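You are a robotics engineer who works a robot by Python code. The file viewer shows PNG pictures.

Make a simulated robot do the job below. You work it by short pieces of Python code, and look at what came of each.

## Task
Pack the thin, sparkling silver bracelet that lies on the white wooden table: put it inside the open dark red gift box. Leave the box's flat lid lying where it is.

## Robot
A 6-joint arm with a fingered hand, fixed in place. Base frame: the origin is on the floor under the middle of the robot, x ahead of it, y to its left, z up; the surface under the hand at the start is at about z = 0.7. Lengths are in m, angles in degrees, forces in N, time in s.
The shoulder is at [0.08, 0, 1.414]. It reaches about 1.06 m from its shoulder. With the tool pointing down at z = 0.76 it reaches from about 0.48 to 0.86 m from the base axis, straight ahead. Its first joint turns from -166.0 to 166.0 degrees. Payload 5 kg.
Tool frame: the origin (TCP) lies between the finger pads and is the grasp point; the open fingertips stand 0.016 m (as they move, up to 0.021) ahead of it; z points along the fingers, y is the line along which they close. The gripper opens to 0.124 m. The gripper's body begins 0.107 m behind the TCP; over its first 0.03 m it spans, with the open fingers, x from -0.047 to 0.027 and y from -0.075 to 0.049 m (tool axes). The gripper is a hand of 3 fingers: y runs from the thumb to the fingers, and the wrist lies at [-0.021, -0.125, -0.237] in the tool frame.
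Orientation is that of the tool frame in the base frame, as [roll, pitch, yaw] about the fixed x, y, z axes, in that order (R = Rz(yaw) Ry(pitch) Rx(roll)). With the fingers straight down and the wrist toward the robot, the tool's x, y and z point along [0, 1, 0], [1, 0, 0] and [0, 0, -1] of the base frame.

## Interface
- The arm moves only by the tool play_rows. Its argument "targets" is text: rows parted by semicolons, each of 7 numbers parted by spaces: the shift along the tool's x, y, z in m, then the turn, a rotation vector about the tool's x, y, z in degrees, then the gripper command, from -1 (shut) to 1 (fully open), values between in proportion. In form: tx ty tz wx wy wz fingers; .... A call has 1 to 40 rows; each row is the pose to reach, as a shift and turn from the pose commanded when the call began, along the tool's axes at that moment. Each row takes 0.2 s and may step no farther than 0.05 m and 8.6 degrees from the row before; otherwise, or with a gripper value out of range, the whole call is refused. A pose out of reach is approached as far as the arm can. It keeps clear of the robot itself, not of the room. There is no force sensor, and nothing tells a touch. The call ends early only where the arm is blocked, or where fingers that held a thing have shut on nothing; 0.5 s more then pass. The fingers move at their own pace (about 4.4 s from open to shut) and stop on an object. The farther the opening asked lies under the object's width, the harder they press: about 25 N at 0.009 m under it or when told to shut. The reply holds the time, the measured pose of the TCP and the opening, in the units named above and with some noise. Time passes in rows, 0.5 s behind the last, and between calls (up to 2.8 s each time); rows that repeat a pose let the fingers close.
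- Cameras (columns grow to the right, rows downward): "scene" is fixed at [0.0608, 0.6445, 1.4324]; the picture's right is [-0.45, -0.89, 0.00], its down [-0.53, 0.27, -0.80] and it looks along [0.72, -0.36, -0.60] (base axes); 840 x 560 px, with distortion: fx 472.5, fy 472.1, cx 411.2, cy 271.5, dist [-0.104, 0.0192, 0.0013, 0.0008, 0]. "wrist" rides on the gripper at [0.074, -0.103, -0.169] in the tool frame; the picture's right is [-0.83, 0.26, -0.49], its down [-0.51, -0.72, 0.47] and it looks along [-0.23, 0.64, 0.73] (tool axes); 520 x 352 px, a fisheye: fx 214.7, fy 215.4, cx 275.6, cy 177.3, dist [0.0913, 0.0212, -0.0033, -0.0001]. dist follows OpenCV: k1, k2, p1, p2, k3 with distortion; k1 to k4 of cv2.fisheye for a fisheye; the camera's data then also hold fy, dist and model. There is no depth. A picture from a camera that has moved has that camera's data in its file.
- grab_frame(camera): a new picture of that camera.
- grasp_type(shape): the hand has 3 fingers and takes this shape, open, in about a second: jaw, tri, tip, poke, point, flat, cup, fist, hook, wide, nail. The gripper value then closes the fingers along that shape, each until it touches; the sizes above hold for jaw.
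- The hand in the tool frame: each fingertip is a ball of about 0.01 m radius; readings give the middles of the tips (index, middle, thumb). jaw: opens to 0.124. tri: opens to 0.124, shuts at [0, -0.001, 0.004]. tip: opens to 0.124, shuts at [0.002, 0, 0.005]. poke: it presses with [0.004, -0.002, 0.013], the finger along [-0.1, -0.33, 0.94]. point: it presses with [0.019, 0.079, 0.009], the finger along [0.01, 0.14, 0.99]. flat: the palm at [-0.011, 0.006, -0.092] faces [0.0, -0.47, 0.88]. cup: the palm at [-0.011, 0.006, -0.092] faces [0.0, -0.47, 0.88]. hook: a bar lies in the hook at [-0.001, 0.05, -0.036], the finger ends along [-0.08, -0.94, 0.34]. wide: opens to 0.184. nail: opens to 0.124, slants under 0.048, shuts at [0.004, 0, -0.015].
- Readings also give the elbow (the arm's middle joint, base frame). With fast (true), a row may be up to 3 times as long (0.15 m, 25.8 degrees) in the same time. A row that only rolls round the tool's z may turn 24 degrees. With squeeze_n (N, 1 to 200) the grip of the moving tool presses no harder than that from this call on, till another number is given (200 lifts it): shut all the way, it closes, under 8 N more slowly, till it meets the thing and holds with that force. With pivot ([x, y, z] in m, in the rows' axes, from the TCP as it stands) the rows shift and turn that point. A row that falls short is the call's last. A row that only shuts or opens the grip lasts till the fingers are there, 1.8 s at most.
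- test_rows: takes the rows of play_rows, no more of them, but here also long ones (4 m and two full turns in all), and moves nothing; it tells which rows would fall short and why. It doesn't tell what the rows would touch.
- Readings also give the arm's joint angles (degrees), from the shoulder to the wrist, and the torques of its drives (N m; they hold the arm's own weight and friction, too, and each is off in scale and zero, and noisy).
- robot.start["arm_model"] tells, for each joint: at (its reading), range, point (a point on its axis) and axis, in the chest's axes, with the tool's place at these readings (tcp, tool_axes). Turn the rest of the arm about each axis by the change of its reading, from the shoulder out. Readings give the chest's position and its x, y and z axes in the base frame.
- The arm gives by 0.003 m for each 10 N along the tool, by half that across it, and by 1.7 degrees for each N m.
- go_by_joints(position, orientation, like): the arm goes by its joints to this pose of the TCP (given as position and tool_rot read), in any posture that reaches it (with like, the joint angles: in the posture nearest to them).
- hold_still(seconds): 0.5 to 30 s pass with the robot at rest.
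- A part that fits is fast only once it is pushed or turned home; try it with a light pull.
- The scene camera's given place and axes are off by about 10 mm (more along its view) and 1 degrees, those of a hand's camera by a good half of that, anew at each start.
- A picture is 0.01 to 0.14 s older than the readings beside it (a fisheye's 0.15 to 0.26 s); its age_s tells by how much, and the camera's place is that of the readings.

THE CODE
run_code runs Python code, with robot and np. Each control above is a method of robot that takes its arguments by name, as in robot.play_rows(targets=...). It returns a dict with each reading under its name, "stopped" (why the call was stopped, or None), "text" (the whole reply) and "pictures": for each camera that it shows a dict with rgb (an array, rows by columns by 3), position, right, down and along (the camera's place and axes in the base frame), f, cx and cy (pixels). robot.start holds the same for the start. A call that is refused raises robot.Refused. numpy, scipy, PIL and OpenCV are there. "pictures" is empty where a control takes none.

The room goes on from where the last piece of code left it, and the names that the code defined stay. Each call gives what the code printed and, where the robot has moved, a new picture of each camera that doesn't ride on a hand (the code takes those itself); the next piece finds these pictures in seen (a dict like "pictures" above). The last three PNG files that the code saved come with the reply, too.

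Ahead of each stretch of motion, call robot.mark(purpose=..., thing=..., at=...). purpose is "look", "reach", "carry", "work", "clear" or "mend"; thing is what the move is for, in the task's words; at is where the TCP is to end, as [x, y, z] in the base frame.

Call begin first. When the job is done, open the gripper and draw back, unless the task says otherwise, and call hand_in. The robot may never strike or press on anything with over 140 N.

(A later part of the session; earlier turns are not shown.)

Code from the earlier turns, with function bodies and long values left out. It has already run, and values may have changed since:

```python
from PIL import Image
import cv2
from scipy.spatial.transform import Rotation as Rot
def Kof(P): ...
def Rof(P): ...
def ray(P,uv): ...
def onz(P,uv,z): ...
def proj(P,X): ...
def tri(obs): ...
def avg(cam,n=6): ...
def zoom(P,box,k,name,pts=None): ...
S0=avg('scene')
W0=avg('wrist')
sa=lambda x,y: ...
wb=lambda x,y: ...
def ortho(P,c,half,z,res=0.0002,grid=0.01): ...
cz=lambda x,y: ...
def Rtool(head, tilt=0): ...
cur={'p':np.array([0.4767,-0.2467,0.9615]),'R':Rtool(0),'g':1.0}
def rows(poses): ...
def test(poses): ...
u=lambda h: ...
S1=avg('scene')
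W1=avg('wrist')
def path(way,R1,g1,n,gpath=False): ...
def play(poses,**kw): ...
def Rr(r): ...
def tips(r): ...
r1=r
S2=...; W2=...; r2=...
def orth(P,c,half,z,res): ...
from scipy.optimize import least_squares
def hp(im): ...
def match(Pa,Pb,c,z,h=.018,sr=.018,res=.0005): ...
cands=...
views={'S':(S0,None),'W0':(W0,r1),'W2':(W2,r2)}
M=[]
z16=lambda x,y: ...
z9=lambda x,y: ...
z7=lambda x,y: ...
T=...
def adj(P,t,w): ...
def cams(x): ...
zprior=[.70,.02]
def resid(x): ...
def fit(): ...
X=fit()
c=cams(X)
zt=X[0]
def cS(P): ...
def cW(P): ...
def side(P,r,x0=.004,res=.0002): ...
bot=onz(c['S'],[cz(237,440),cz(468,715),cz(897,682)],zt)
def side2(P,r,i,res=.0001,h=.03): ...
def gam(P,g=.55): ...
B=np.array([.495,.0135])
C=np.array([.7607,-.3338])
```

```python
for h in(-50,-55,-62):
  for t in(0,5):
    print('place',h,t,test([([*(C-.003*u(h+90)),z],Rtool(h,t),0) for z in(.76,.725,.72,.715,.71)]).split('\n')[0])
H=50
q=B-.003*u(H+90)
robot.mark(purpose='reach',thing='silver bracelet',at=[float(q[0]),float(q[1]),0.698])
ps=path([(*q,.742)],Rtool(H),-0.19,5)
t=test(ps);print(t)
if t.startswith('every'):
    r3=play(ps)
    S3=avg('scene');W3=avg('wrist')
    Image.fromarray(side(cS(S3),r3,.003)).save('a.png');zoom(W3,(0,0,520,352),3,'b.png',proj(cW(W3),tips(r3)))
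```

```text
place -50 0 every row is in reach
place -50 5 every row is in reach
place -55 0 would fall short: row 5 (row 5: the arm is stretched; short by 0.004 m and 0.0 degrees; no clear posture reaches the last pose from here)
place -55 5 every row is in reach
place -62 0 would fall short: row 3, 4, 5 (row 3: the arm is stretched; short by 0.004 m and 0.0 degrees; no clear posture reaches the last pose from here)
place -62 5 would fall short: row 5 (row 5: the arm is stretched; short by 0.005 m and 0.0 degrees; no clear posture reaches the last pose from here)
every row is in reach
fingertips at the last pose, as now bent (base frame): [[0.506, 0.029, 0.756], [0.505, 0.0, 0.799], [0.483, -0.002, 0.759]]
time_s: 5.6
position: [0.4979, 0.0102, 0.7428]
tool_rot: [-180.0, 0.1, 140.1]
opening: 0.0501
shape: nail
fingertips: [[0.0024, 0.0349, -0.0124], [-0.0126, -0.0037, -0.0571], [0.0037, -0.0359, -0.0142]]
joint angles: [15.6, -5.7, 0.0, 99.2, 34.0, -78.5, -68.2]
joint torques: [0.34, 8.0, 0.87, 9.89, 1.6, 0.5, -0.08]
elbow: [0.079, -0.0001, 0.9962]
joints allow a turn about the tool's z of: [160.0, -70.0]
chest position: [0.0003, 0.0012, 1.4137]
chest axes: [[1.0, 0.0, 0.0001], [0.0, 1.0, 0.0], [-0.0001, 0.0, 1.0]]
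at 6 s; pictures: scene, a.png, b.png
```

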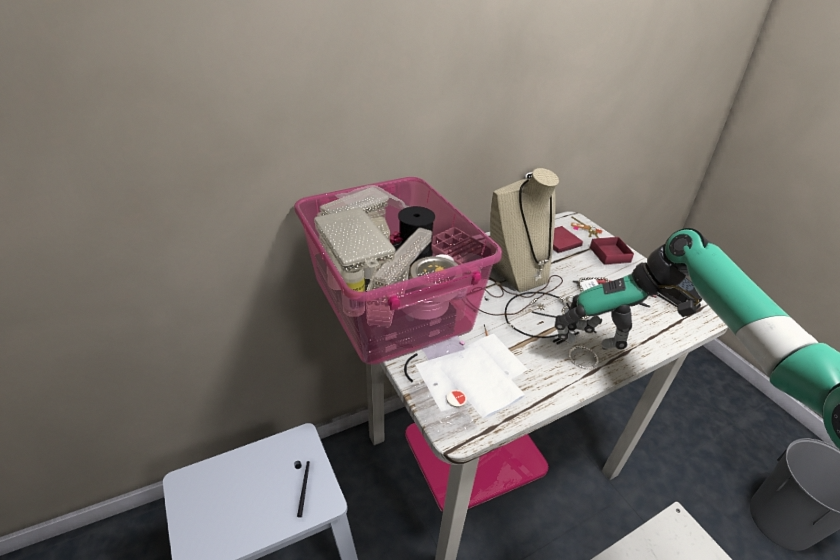

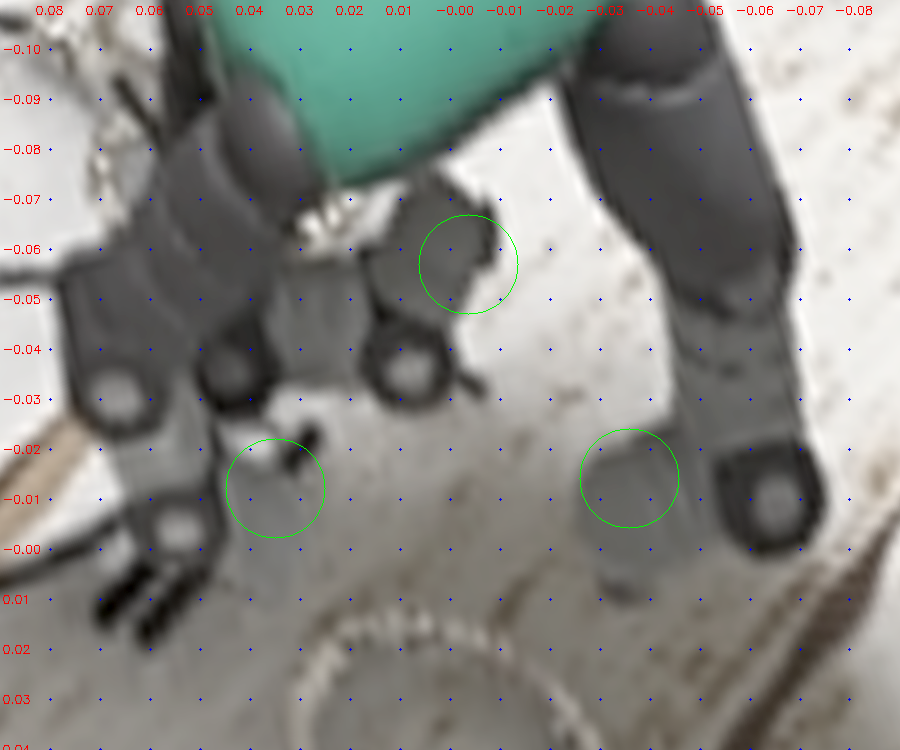

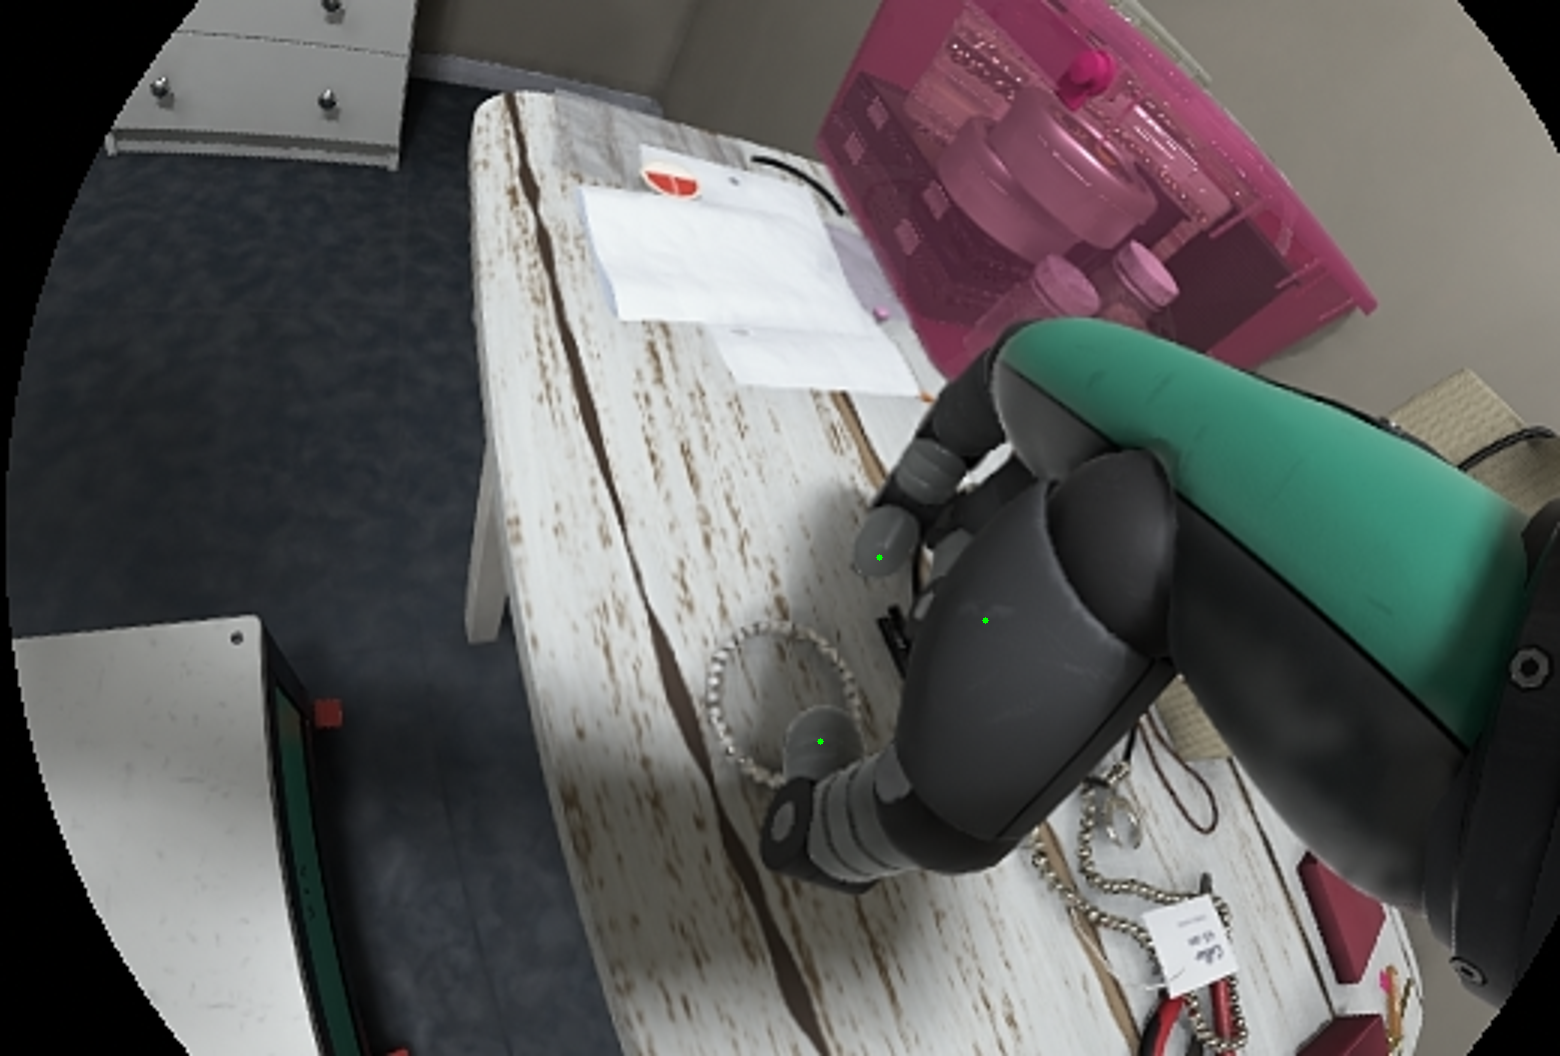

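```python
def addview(name,P,r,others,cands=cands):
    c=cams(X);views[name]=(P,r);Q=cW(P)
    for b in others:
        ms=[match(Q,c[b],cc,X[0],sr=.008) for cc in cands];ms=[m for m in ms if m is not None]
        print(name,b,len(ms))
        if ms:M.append((name,b,np.array([m[0] for m in ms]),np.array([m[1] for m in ms])))
addview('W3',W3,r3,['S','W0','W2'])
X=fit();c=cams(X);zt=X[0]
print();print(X[13:].reshape(-1,6)[:,:3].round(4),np.degrees(X[13:].reshape(-1,6)[:,3:]).round(2))
def circ(im,cen,half,res,Bc,rs):
    for r in rs:cv2.circle(im,(int((cen[1]+half-Bc[1])/res),int((cen[0]+half-Bc[0])/res)),int(r/res),(0,255,0),1)
    return im
Image.fromarray(np.hstack([circ(ortho(c[k],(.495,.015),.045,zt+.0023,.0001),(.495,.015),.045,.0001,B,(.027,.0315)) for k in('W2','W3')])).save('a.png')
zoom(gam(W3,.7),(225,150,325,295),9,'b.png',proj(cW(W3),tips(r3)))
zoom(gam(S3,.8),(545,305,640,375),14,'c.png',proj(cS(S3),tips(r3)))
```

```text
W3 S 26
W3 W0 23
W3 W2 28
z 0.6967 0.0015 S [-0.0143  0.0038 -0.0002] [-0.66  0.78 -1.56] W [0.002  0.0023 0.0035] [-0.15  0.08 -0.5 ] cost 115.34746899871875 557
W0 S [8.0e-05 2.7e-04 0.0e+00]
W0 W2 [0.00012 0.00023 0.     ]
W2 S [0.00015 0.00038 0.     ]
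W3 S [9.0e-05 3.7e-04 0.0e+00]
W3 W0 [0.00011 0.00051 0.     ]
W3 W2 [0.00014 0.00055 0.     ]
S [ 1.5 -1.1] S [ 1.  -0.6] S [ 1.  -0.3] S [0.4 0.5] S [ 1.4 -0.6] S [-0.7  0.8] W2 [-4.8 -0.2] W2 [-5.7 -1.2] 
[[-0.0005  0.0004  0.0001]
 [ 0.0026  0.001  -0.0014]
 [-0.0021 -0.0014  0.0015]] [[ 0.13 -0.11 -0.23]
 [-0.1   0.23  0.02]
 [-0.03 -0.11  0.19]]
at 6 s; pictures: a.png, b.png, c.png
```

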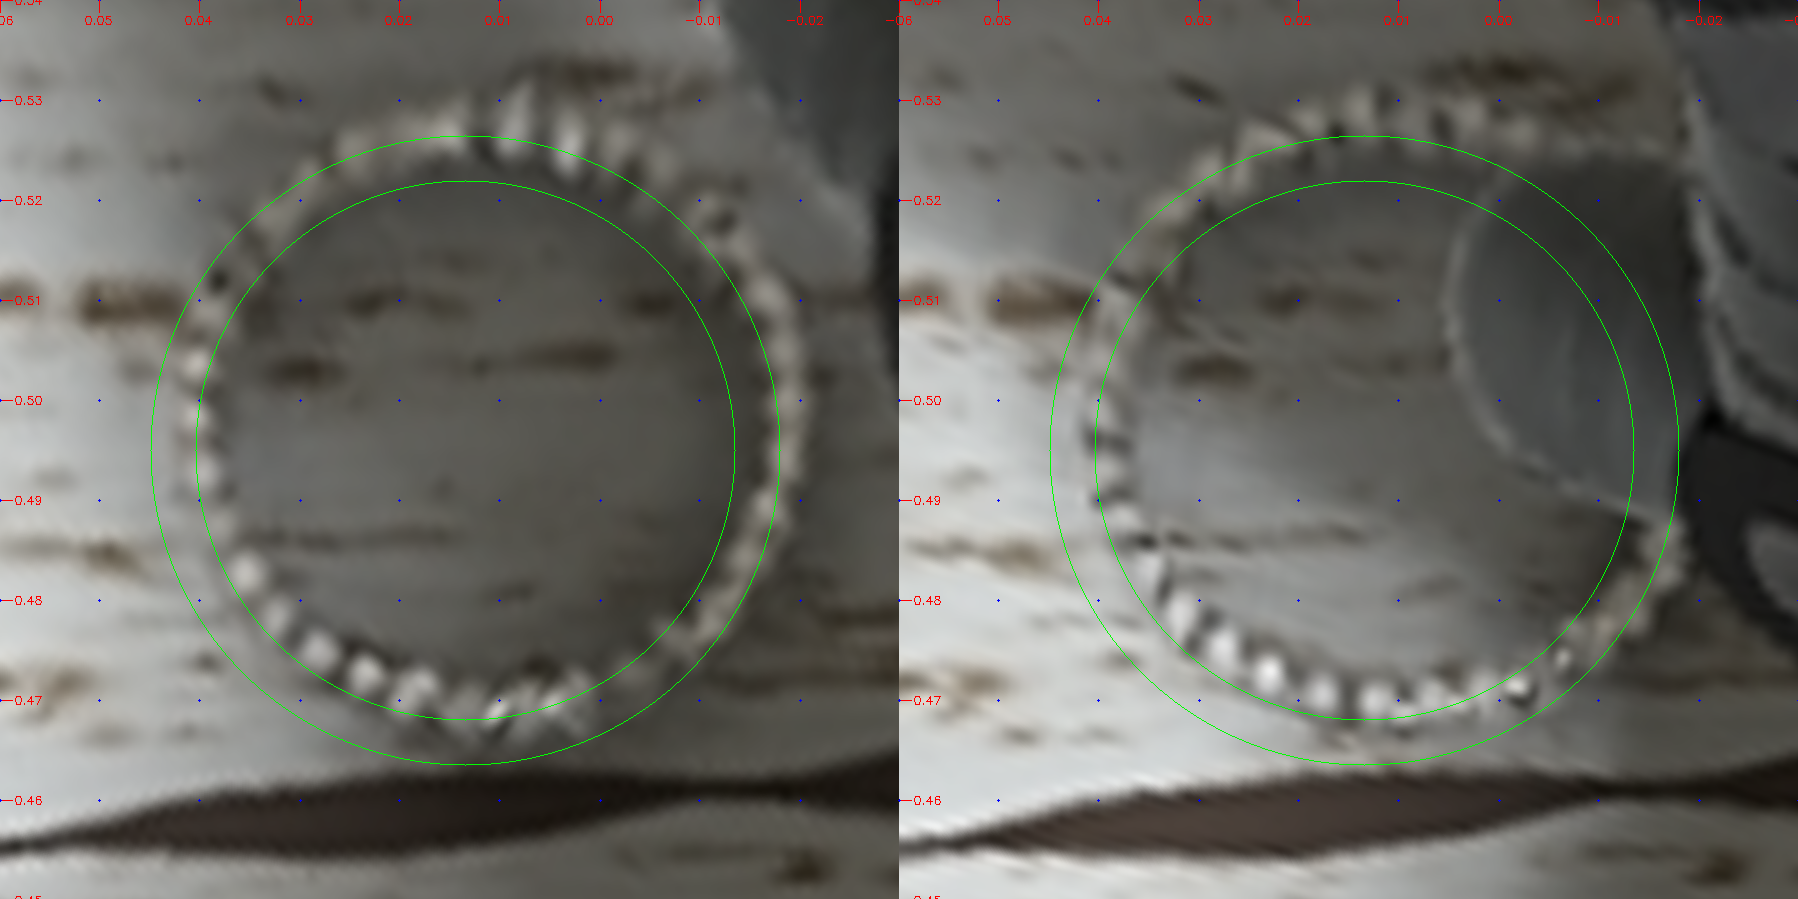

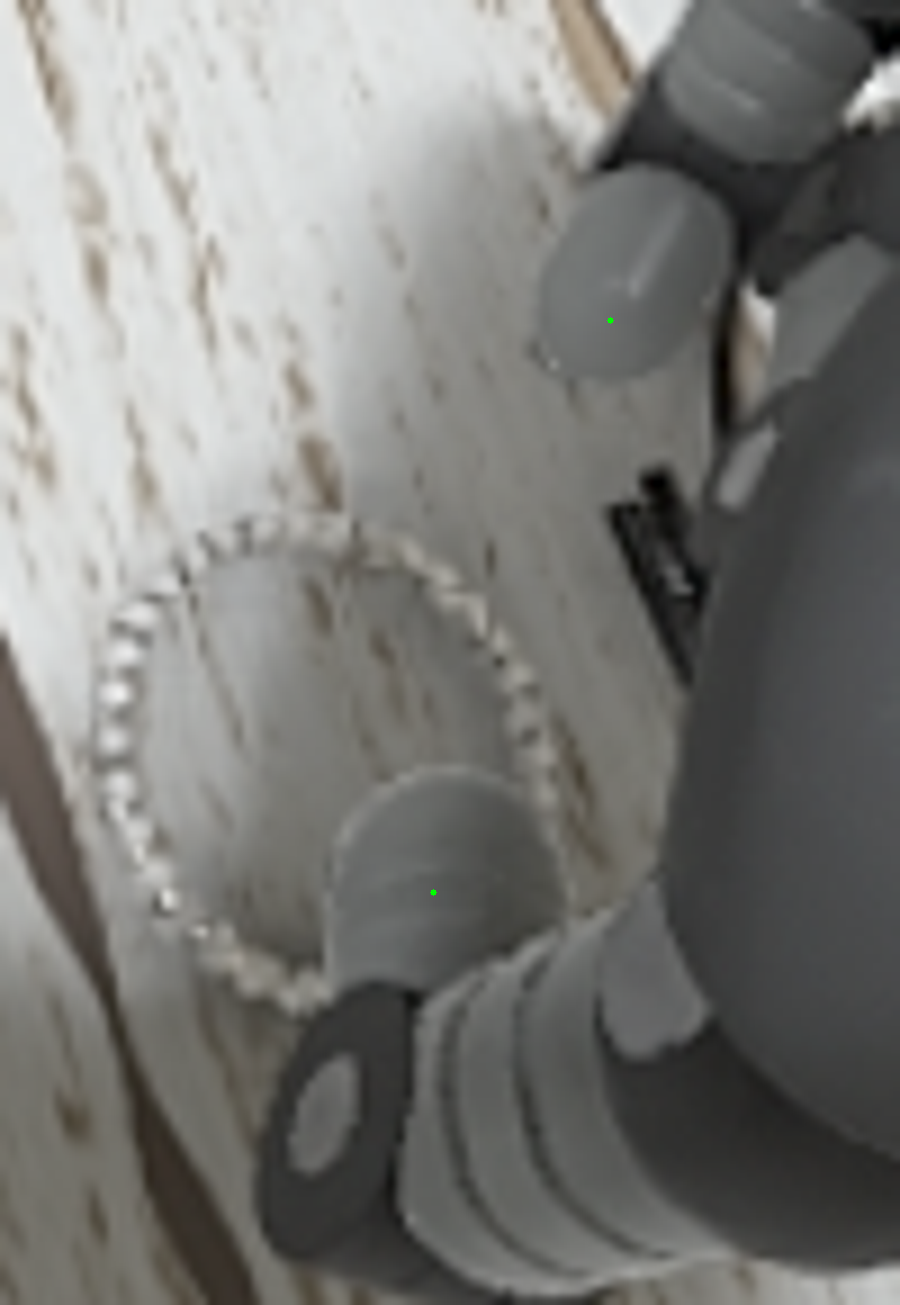

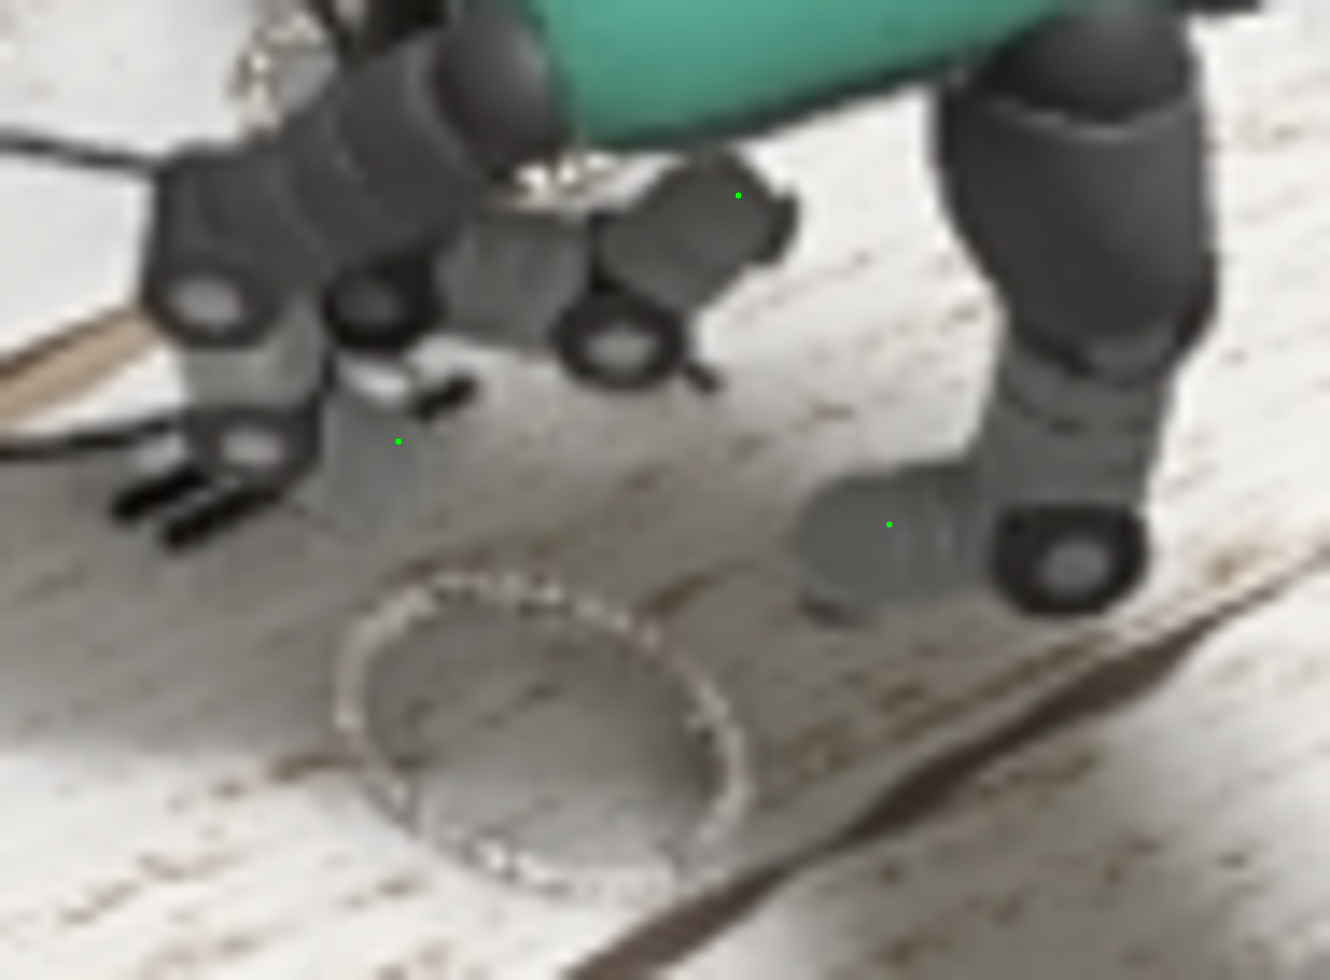

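```python
zz=lambda bx,k:(lambda x,y:(bx[0]+x/k-.5,bx[1]+y/k-.5))
w3=zz((225,150),9);s3=zz((545,305),14)
for nm,a,b,i in(('index',(622,298),(368,463),0),('thumb',(445,872),(857,538),2),('hub',(325,1113),(1073,563),2)):
    Xp,e=tri([(c['W3'],w3(*a)),(c['S'],s3(*b))]);print(nm,Xp.round(4),np.round(e,4),(Xp-tips(r3)[i]).round(4),(Rr(r3).T@(Xp-r3['position'])).round(4))
for nm,a,b,i in(('index',(440,400),(415,605),0),('thumb',(376,722),(728,712),2),('hub',(247,940),(942,802),2)):
    Xp,e=tri([(c['W2'],z9(*a)),(c['S'],z16(*b))]);print(nm,Xp.round(4),np.round(e,4),(Xp-tips(r2)[i]).round(4),(Rr(r2).T@(Xp-r2['position'])).round(4))
# model: the true tool pose differs from the reading; camera and tips ride on it together
TT=[('S','W2',0,z16(415,605),.7),('S','W2',2,z16(728,712),.7),('S','W2',1,z16(742,337),1.),
   ('S','W0',0,z7(191,615),.7),('S','W0',1,z7(495,565),1.),('S','W0',2,z7(615,853),.7),
   ('W2','W2',0,z9(440,400),1.2),('W2','W2',2,z9(376,722),1.2),
   ('S','W3',0,s3(368,463),1.),('S','W3',2,s3(857,538),.7),('S','W3',1,s3(715,208),1.),('W3','W3',0,w3(622,298),1.2),('W3','W3',2,w3(445,872),1.2)]
def truept(x,c,k,Xr):
    P=adj(views[k][0],x[7:10],x[10:13]);return c[k]['position']+((Xr-P['position'])@Rof(P))@Rof(c[k]).T
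def resid(x):
    c=cams(x);o=[[(x[0]-zprior[0])/zprior[1]],x[1:4]/np.array([.007,.007,.012]),x[4:7]/np.radians(.7),x[7:10]/.004,x[10:13]/np.radians(.45)]
    e=x[13:].reshape(-1,6);o+=[(e[:,:3]/.0015).ravel(),(e[:,3:]/np.radians(.25)).ravel()]
    for a,b,ua,ub in M:
        d=(onz(c[a],ua,x[0])-onz(c[b],ub,x[0]))[:,:2]/np.array([.0004,.0009]);d=d.ravel();o.append(np.sign(d)*np.sqrt(np.log1p(d*d)))
    for k,v,i,uv,s in TT:o.append((proj(c[k],truept(x,c,v,tips(views[v][1])[i]))[0]-uv)/s)
    return np.concatenate(o)
T=[]
X=fit();c=cams(X);zt=X[0]
for k,v,i,uv,s in TT:print(k,v,i,(proj(c[k],truept(X,c,v,tips(views[v][1])[i]))[0]-uv).round(1))
for v in('W0','W2','W3'):print(v,(truept(X,c,v,np.array(views[v][1]['position']))-views[v][1]['position']).round(4))
def fitcirc(p):
    f=least_squares(lambda a:np.linalg.norm(p[:,:2]-a[:2],axis=1)-a[2],[*p[:,:2].mean(0),.03]);return f.x
rp=[w3(*a) for a in[(137,613),(122,657),(117,693),(115,738),(118,785),(127,830),(150,867),(166,900),(228,962),(303,993),(262,527),(335,533),(410,556),(448,583),(517,678),(545,790)]]
fc=fitcirc(onz(c['W3'],rp,zt+.003));print(fc, 'tips',truept(X,c,'W3',tips(r3)).round(4), 'cmd',cur['p'])
```

```text
index [0.5192 0.0433 0.7534] [0.0008 0.0008] [ 0.0007  0.0048 -0.0018] [ 0.0049  0.0391 -0.0106]
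thumb [ 0.4735 -0.011   0.7544] [0.0002 0.0002] [ 0.0015  0.0039 -0.0026] [ 0.0051 -0.032  -0.0116]
hub [ 0.4497 -0.0271  0.764 ] [0.0003 0.0003] [-0.0223 -0.0121  0.007 ] [ 0.0131 -0.0595 -0.0212]
index [0.5118 0.0094 0.7915] [0.0028 0.0028] [ 0.006  -0.0029 -0.0056] [ 0.      0.0234 -0.0083]
thumb [ 0.4774 -0.0105  0.7933] [0.0019 0.0019] [ 0.0061 -0.0051 -0.0066] [-0.0035 -0.0163 -0.0099]
hub [ 0.4478 -0.0146  0.8008] [0.0009 0.0009] [-0.0234 -0.0093  0.0009] [ 0.0051 -0.0448 -0.0173]
z 0.6997 0.0015 S [-0.0114  0.0027  0.0061] [-0.68  0.92 -1.48] W [0.0016 0.0031 0.0021] [-0.21  0.12 -0.29] cost 112.51177558724275 567
W0 S [9.0e-05 2.6e-04 0.0e+00]
W0 W2 [0.00012 0.00022 0.     ]
W2 S [0.00014 0.0003  0.     ]
W3 S [9.e-05 2.e-04 0.e+00]
W3 W0 [6.0e-05 3.9e-04 0.0e+00]
W3 W2 [8.0e-05 2.6e-04 0.0e+00]
S W2 0 [ 1.6 -2.7]
S W2 2 [ 1.2 -2.2]
S W2 1 [ 1.2 -2. ]
S W0 0 [-1.1  0.9]
S W0 1 [ 0.1 -0.3]
S W0 2 [-1.7  1.2]
W2 W2 0 [-0.9  0.2]
W2 W2 2 [-1.3 -0.7]
S W3 0 [-0.3  0.1]
S W3 2 [0.1 0.7]
S W3 1 [-0.7  0.6]
W3 W3 0 [-1.2  1.4]
W3 W3 2 [-0.7  0.5]
W0 [ 0.      0.0003 -0.0014]
W2 [ 0.0012 -0.0044  0.0029]
W3 [-0.0008  0.003  -0.0012]
[0.49665691 0.00858024 0.02959583] tips [[ 0.5177  0.0415  0.754 ]
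 [ 0.5043  0.0023  0.7988]
 [ 0.4711 -0.0119  0.7559]] cmd [0.49729813 0.01157164 0.742     ]
at 6 s; pictures: none, as the robot has not moved
```

```python
S3b=avg('scene');W3b=avg('wrist')
print(W3b['position'],W3['position'],W3b['along'],W3['along'],W3b['age_s'])
print(np.abs(W3b['rgb'].astype(int)-W3['rgb']).mean(),np.abs(W0['rgb'].astype(int)-W1['rgb'])[:,:200].mean())
Image.fromarray(np.clip(128+2*(W3b['rgb'].astype(int)-W3['rgb']),0,255).astype(np.uint8)).resize((1040,704)).save('a.png')
zoom(gam(W3b,.7),(225,150,325,295),9,'b.png',proj(cW(W3b),tips(r3)))
zoom(gam(S3b,.8),(545,305,640,375),14,'c.png',proj(cS(S3b),tips(r3)))
print(robot.test_rows(targets='0 0 0 0 0 0 -0.19'))
```

```text
[ 0.3747 -0.0208  0.9108] [ 0.3747 -0.0208  0.9108] [ 0.59    0.3422 -0.7313] [ 0.59    0.3422 -0.7313] 0.243
1.4383686625874126 2.0176704545454545
{'stopped': None, 'text': 'every row is in reach\nfingertips at the last pose, as now bent (base frame): [[0.518, 0.04, 0.754], [0.505, 0.0, 0.799], [0.473, -0.015, 0.756]]', 'every row is in reach': '', 'fingertips at the last pose, as now bent (base frame)': [[0.518, 0.04, 0.754], [0.505, 0.0, 0.799], [0.473, -0.015, 0.756]], 'pictures': {}}
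at 6 s; pictures: scene, a.png, b.png, c.png
```

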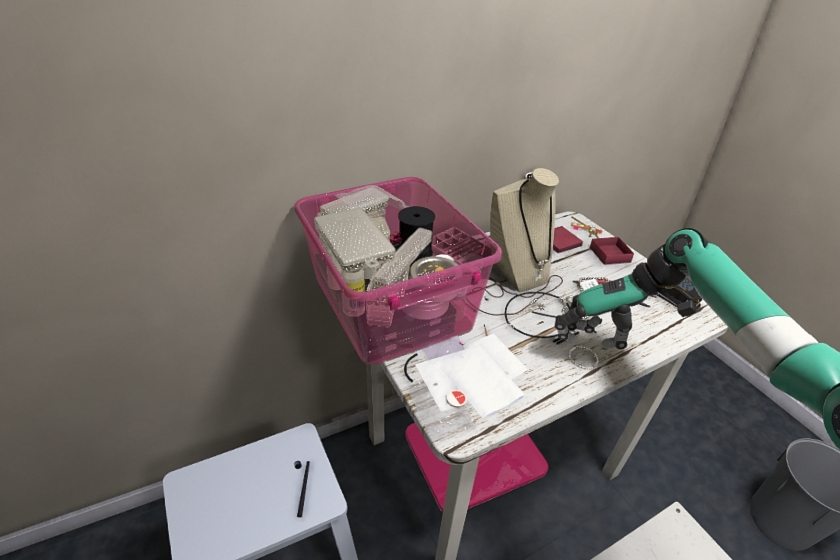

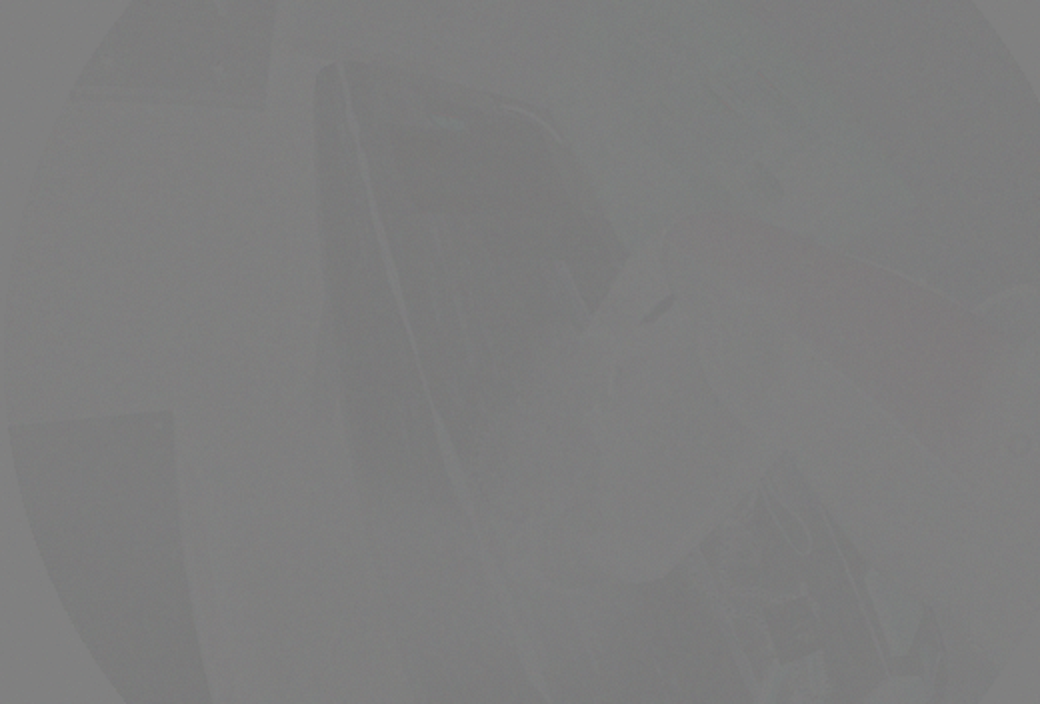

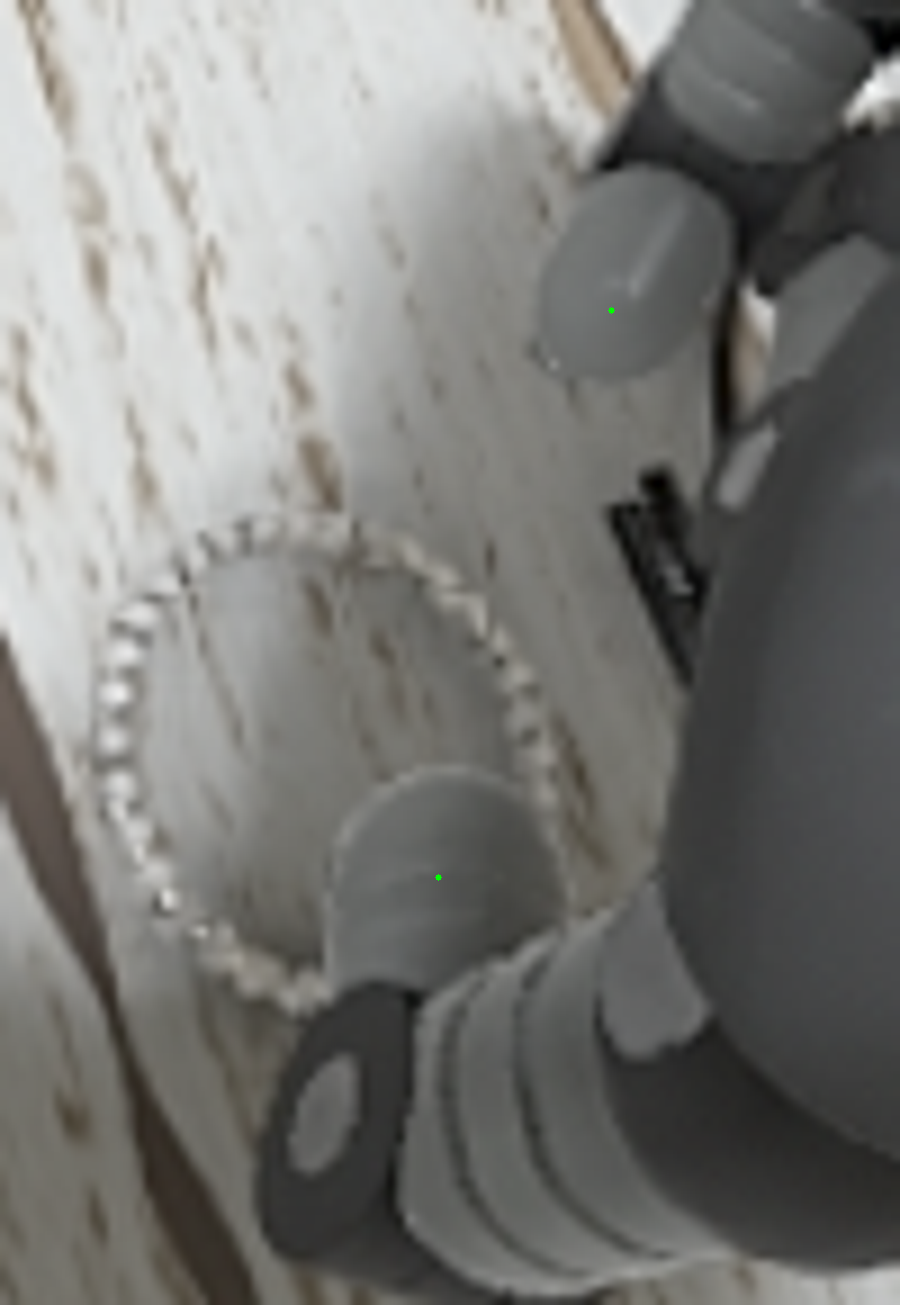

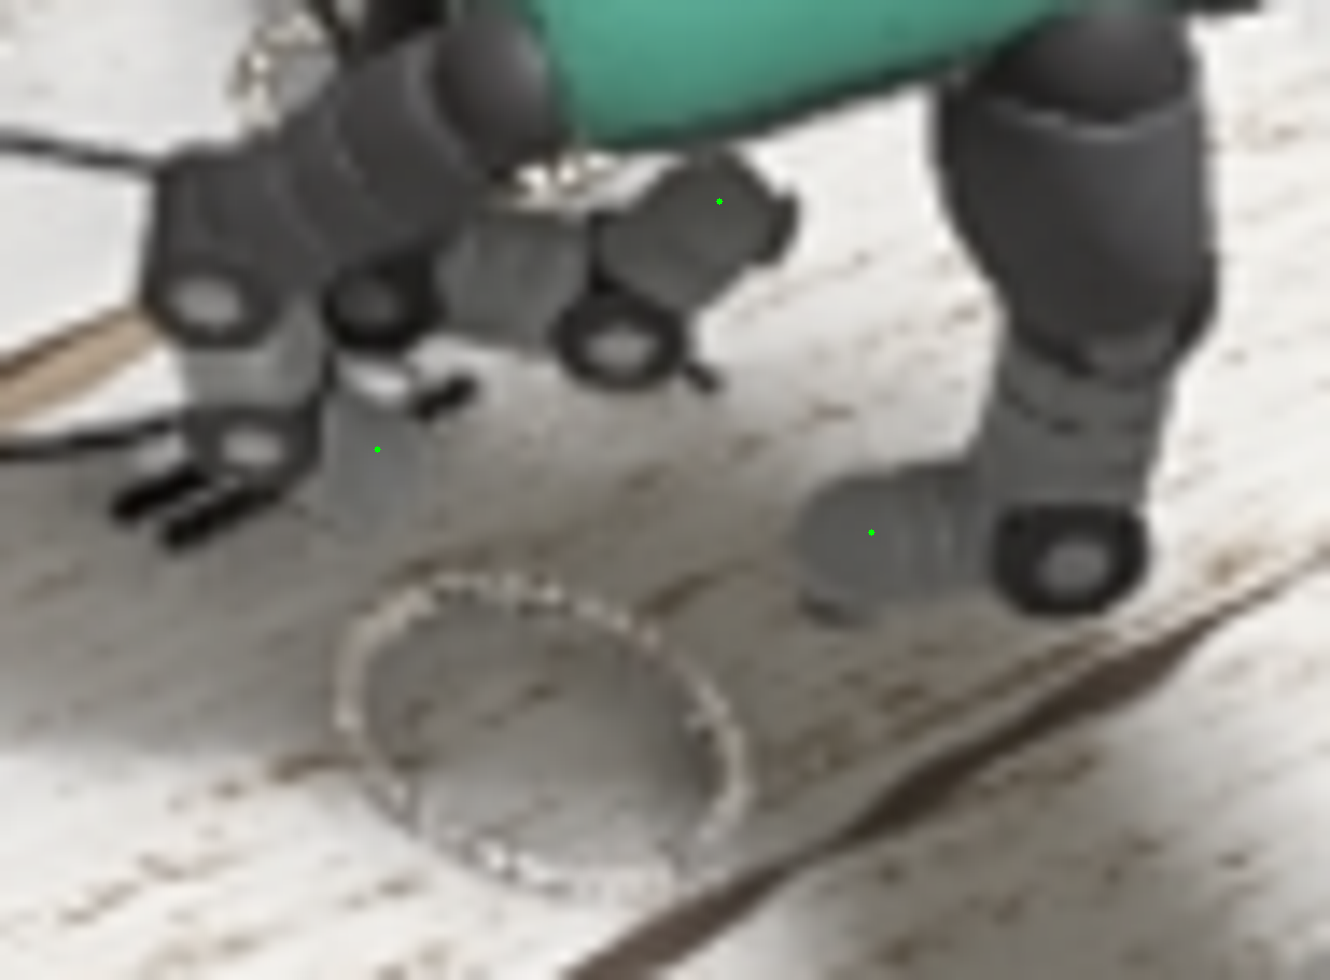

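```python
loose={'W2'}
def resid(x):
    c=cams(x);o=[[(x[0]-zprior[0])/zprior[1]],x[1:4]/np.array([.007,.007,.012]),x[4:7]/np.radians(.8),x[7:10]/.004,x[10:13]/np.radians(.45)]
    e=x[13:].reshape(-1,6);k=np.array([10 if v in loose else 1 for v in list(views)[1:]])[:,None]
    o+=[(e[:,:3]/.001/k).ravel(),(e[:,3:]/np.radians(.15)/k).ravel()]
    for a,b,ua,ub in M:
        d=(onz(c[a],ua,x[0])-onz(c[b],ub,x[0]))[:,:2]/np.array([.0004,.0009]);d=d.ravel();o.append(np.sign(d)*np.sqrt(np.log1p(d*d)))
    for k,v,i,uv,s in TT:
        p=tips(views[v][1])[i]
        o.append((proj(c[k],p if(k=='S' and v in loose) else truept(x,c,v,p))[0]-uv)/(s*(3 if(k=='S' and v in loose) else 1)))
    return np.concatenate(o)
X=fit();c=cams(X);zt=X[0]
print(resid(X)[-2*len(TT):].reshape(-1,2).round(1).tolist())
for v in('W0','W2','W3'):print(v,(truept(X,c,v,np.array(views[v][1]['position']))-views[v][1]['position']).round(4))
print(X[13:].reshape(-1,6)[:,:3].round(4),np.degrees(X[13:].reshape(-1,6)[:,3:]).round(2))
fc=fitcirc(onz(c['W3'],rp,zt+.003));tp=truept(X,c,'W3',tips(r3));print(fc,'tips',tp.round(4),'mid',(tp[0]+tp[2])/2,'cmd',cur['p'])
```

```text
z 0.7001 0.0013 S [-0.0092  0.0021  0.0131] [-0.67  0.99 -1.44] W [0.0007 0.0042 0.0052] [-0.11  0.13 -0.29] cost 77.7799443752098 567
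W0 S [8.0e-05 2.4e-04 0.0e+00]
W0 W2 [0.00013 0.00026 0.     ]
W2 S [0.00013 0.00022 0.     ]
W3 S [0.0001  0.00018 0.     ]
W3 W0 [6.0e-05 3.9e-04 0.0e+00]
W3 W2 [9.0e-05 1.4e-04 0.0e+00]
[[-0.1, -0.0], [-0.2, 0.2], [-0.2, 0.2], [-0.9, 0.3], [1.0, -1.1], [-0.9, 1.0], [0.2, -0.2], [-0.1, -0.5], [0.0, -0.5], [0.9, 0.2], [-0.1, -0.0], [-0.0, 0.6], [0.3, 0.7]]
W0 [ 0.0002 -0.0005 -0.0005]
W2 [ 0.0017 -0.0069  0.0053]
W3 [0.0001 0.0005 0.0005]
[[ 0.0004  0.0006  0.0005]
 [ 0.0075  0.0013 -0.003 ]
 [-0.0001 -0.0009 -0.0001]] [[ 0.06 -0.09 -0.22]
 [-0.2   0.15  0.03]
 [-0.05  0.12  0.17]]
[0.49773768 0.00672101 0.02938085] tips [[ 5.186e-01  3.900e-02  7.558e-01]
 [ 5.051e-01 -2.000e-04  8.004e-01]
 [ 4.720e-01 -1.440e-02  7.575e-01]] mid [0.49532514 0.01230206 0.75662772] cmd [0.49729813 0.01157164 0.742     ]
at 6 s; pictures: none, as the robot has not moved
```

```python
B=fc[:2].copy()
q=cur['p'][:2]+B-((tp[0]+tp[2])/2)[:2];print(q)
robot.mark(purpose='reach',thing='silver bracelet',at=[float(q[0]),float(q[1]),0.701])
r4=play(path([(*q,.716)],Rtool(H),0.0,3))
```

```text
[0.49971067 0.00599059]
time_s: 6.5
position: [0.501, 0.0064, 0.7158]
tool_rot: [-180.0, 0.0, 140.1]
opening: 0.0614
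shape: nail
fingertips: [[0.0014, 0.0412, -0.0025], [-0.0126, -0.0037, -0.0571], [0.0005, -0.0421, -0.0051]]
joint angles: [16.2, -4.9, 0.0, 94.3, 34.7, -75.5, -71.0]
joint torques: [-0.27, 7.99, 0.86, 9.57, 1.42, 0.34, 0.04]
elbow: [0.0828, -0.0002, 0.9977]
joints allow a turn about the tool's z of: [180.0, -90.0]
chest position: [0.0004, 0.0012, 1.4137]
chest axes: [[1.0, 0.0, 0.0], [0.0, 1.0, 0.0], [0.0, 0.0, 1.0]]
at 7 s; pictures: scene
```

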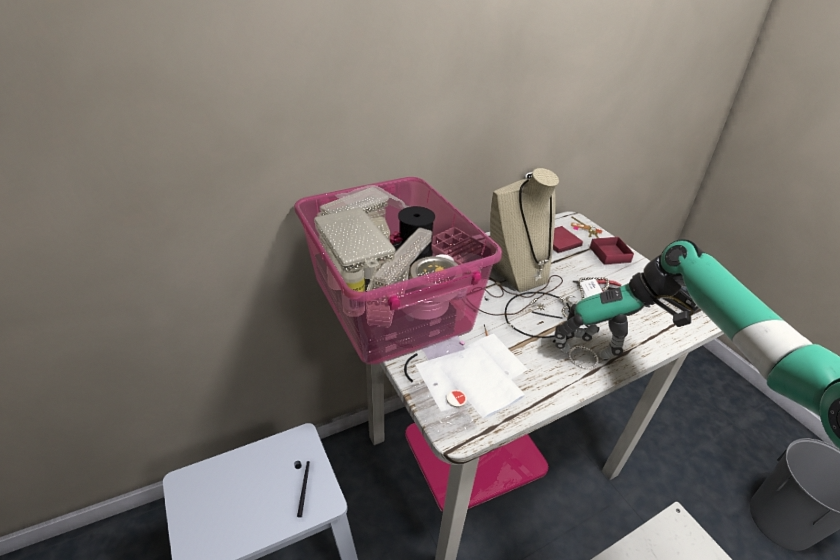

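```python
S4=avg('scene');W4=avg('wrist')
addview('W4',W4,r4,['S','W0','W3'])
X=fit();c=cams(X);zt=X[0]
fc=fitcirc(onz(c['W3'],rp,zt+.003));tp=truept(X,c,'W4',tips(r4));print(fc,'tips',tp.round(4).tolist(),'mid',(tp[0]+tp[2])/2,'cmd',cur['p'])
zoom(gam(W4,.7),(225,150,325,295),9,'b.png',proj(c['W4'],tp))
zoom(gam(S4,.8),(540,315,635,385),14,'c.png',proj(c['S'],tp))
Image.fromarray(side(cS(S4),r4,.003)).save('a.png')
```

```text
W4 S 33
W4 W0 29
W4 W3 43
z 0.6996 0.0012 S [-0.0109  0.0026  0.0143] [-0.63  1.11 -1.38] W [0.0006 0.0042 0.0052] [-0.06  0.17 -0.3 ] cost 110.86684224793035 783
W0 S [8.0e-05 2.5e-04 0.0e+00]
W0 W2 [0.00013 0.00024 0.     ]
W2 S [0.00013 0.00023 0.     ]
W3 S [0.00011 0.00019 0.     ]
W3 W0 [0.00011 0.00034 0.     ]
W3 W2 [9.0e-05 1.6e-04 0.0e+00]
W4 S [8.0e-05 2.7e-04 0.0e+00]
W4 W0 [7.0e-05 2.9e-04 0.0e+00]
W4 W3 [8.0e-05 2.8e-04 0.0e+00]
[0.49804153 0.00664754 0.02935759] tips [[0.526, 0.0395, 0.7195], [0.508, -0.004, 0.7741], [0.4734, -0.0252, 0.722]] mid [0.49969331 0.00716436 0.72076499] cmd [0.49971067 0.00599059 0.716     ]
at 7 s; pictures: b.png, c.png, a.png
```

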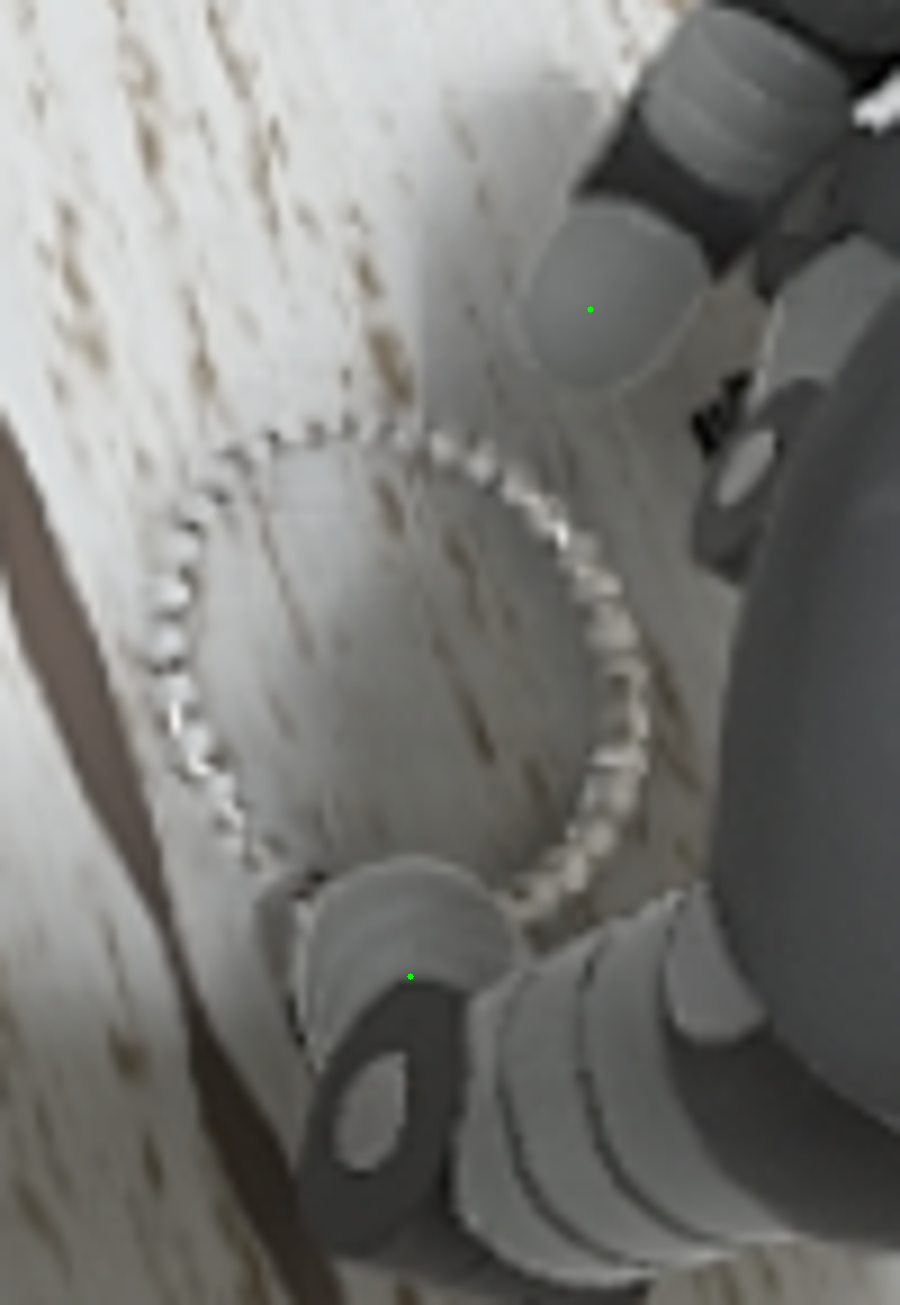

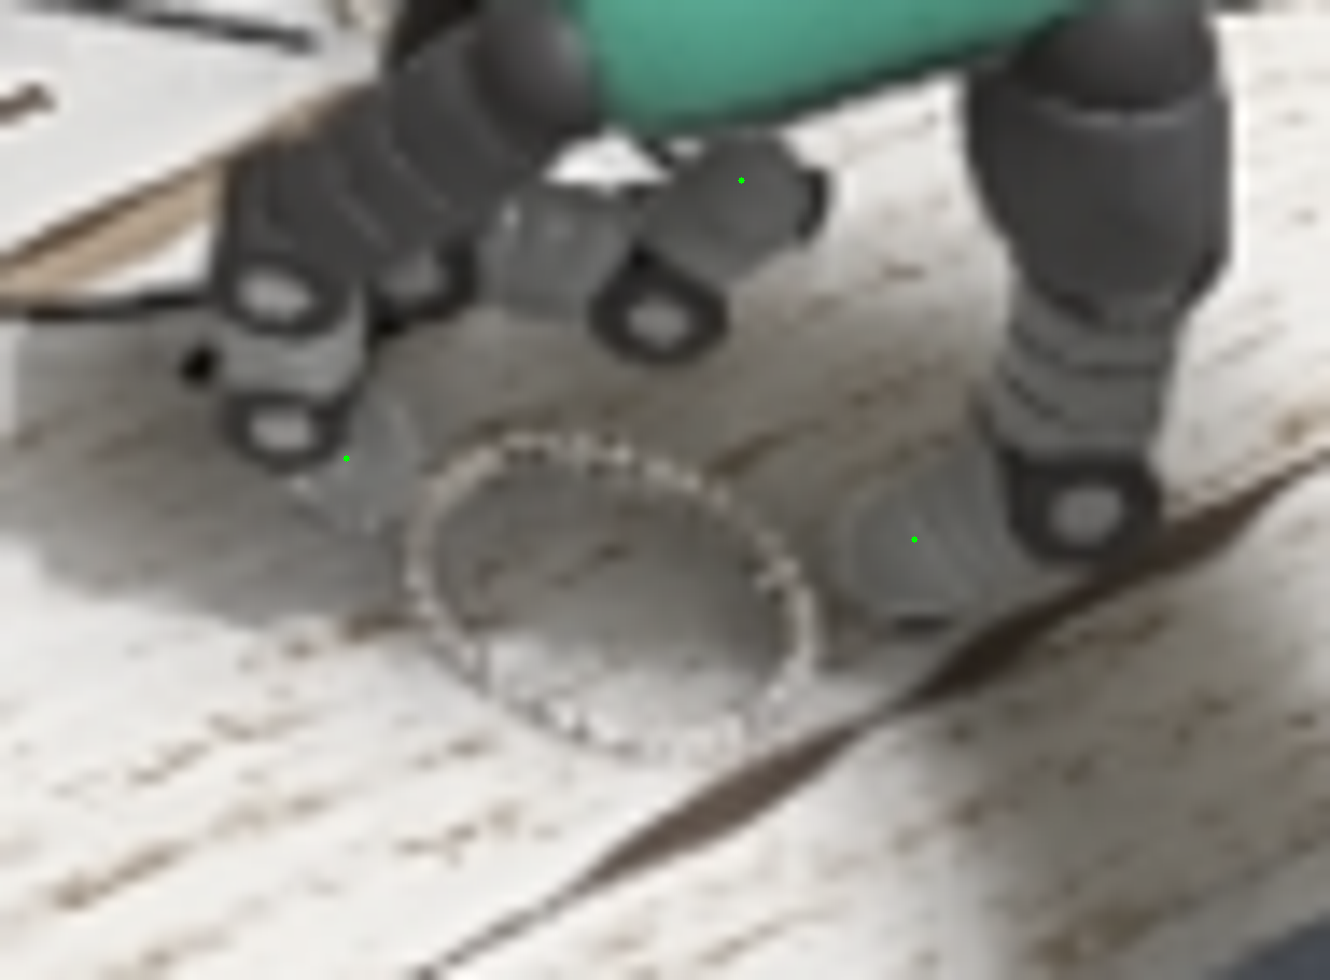

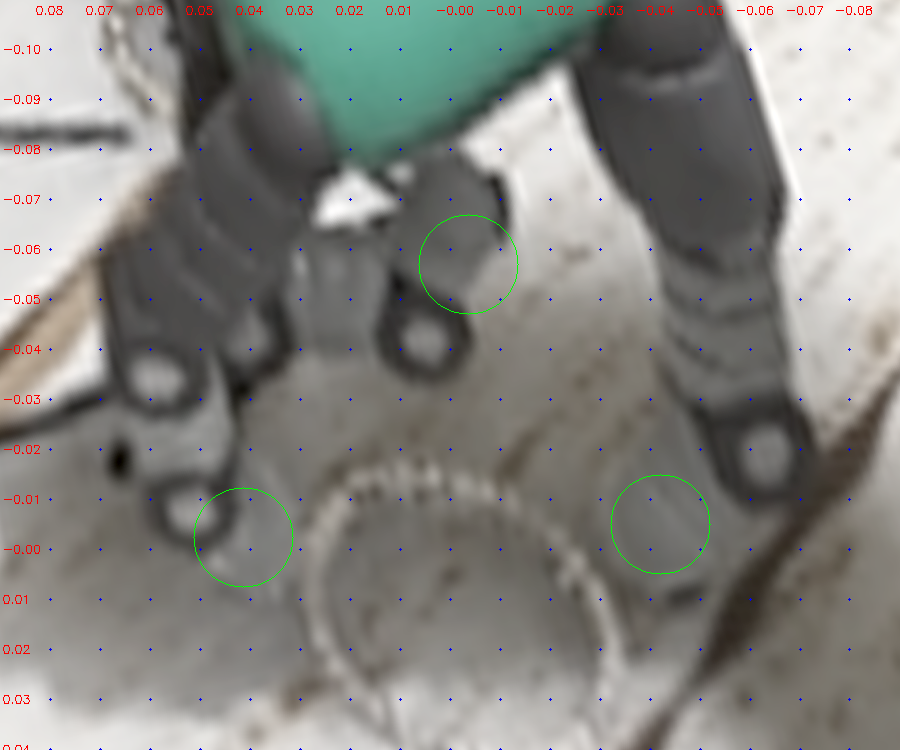

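```python
gof=lambda o:o/.0617-1
q=cur['p'][:2]+np.array([0,-.0013])
r5=play([([*q,.710],Rtool(H),gof(.055)),([*q,.705],Rtool(H),gof(.055)),([*q,.702],Rtool(H),gof(.055))],squeeze_n=5)
```

```text
time_s: 7.6
position: [0.5008, 0.0039, 0.7049]
tool_rot: [179.9, 0.1, 140.1]
opening: 0.0581
shape: nail
fingertips: [[0.0022, 0.0354, -0.006], [-0.0128, -0.0038, -0.061], [0.0014, -0.0371, -0.0082]]
joint angles: [16.4, -4.6, 0.0, 92.3, 35.1, -74.1, -72.3]
joint torques: [0.13, 6.36, 0.92, 7.07, 0.72, 0.32, -0.06]
elbow: [0.0877, -0.0027, 0.9978]
joints allow a turn about the tool's z of: [190.0, -110.0]
chest position: [0.0001, 0.0012, 1.4137]
chest axes: [[1.0, 0.0, 0.0002], [0.0, 1.0, 0.0], [-0.0002, 0.0, 1.0]]
at 8 s; pictures: scene
```

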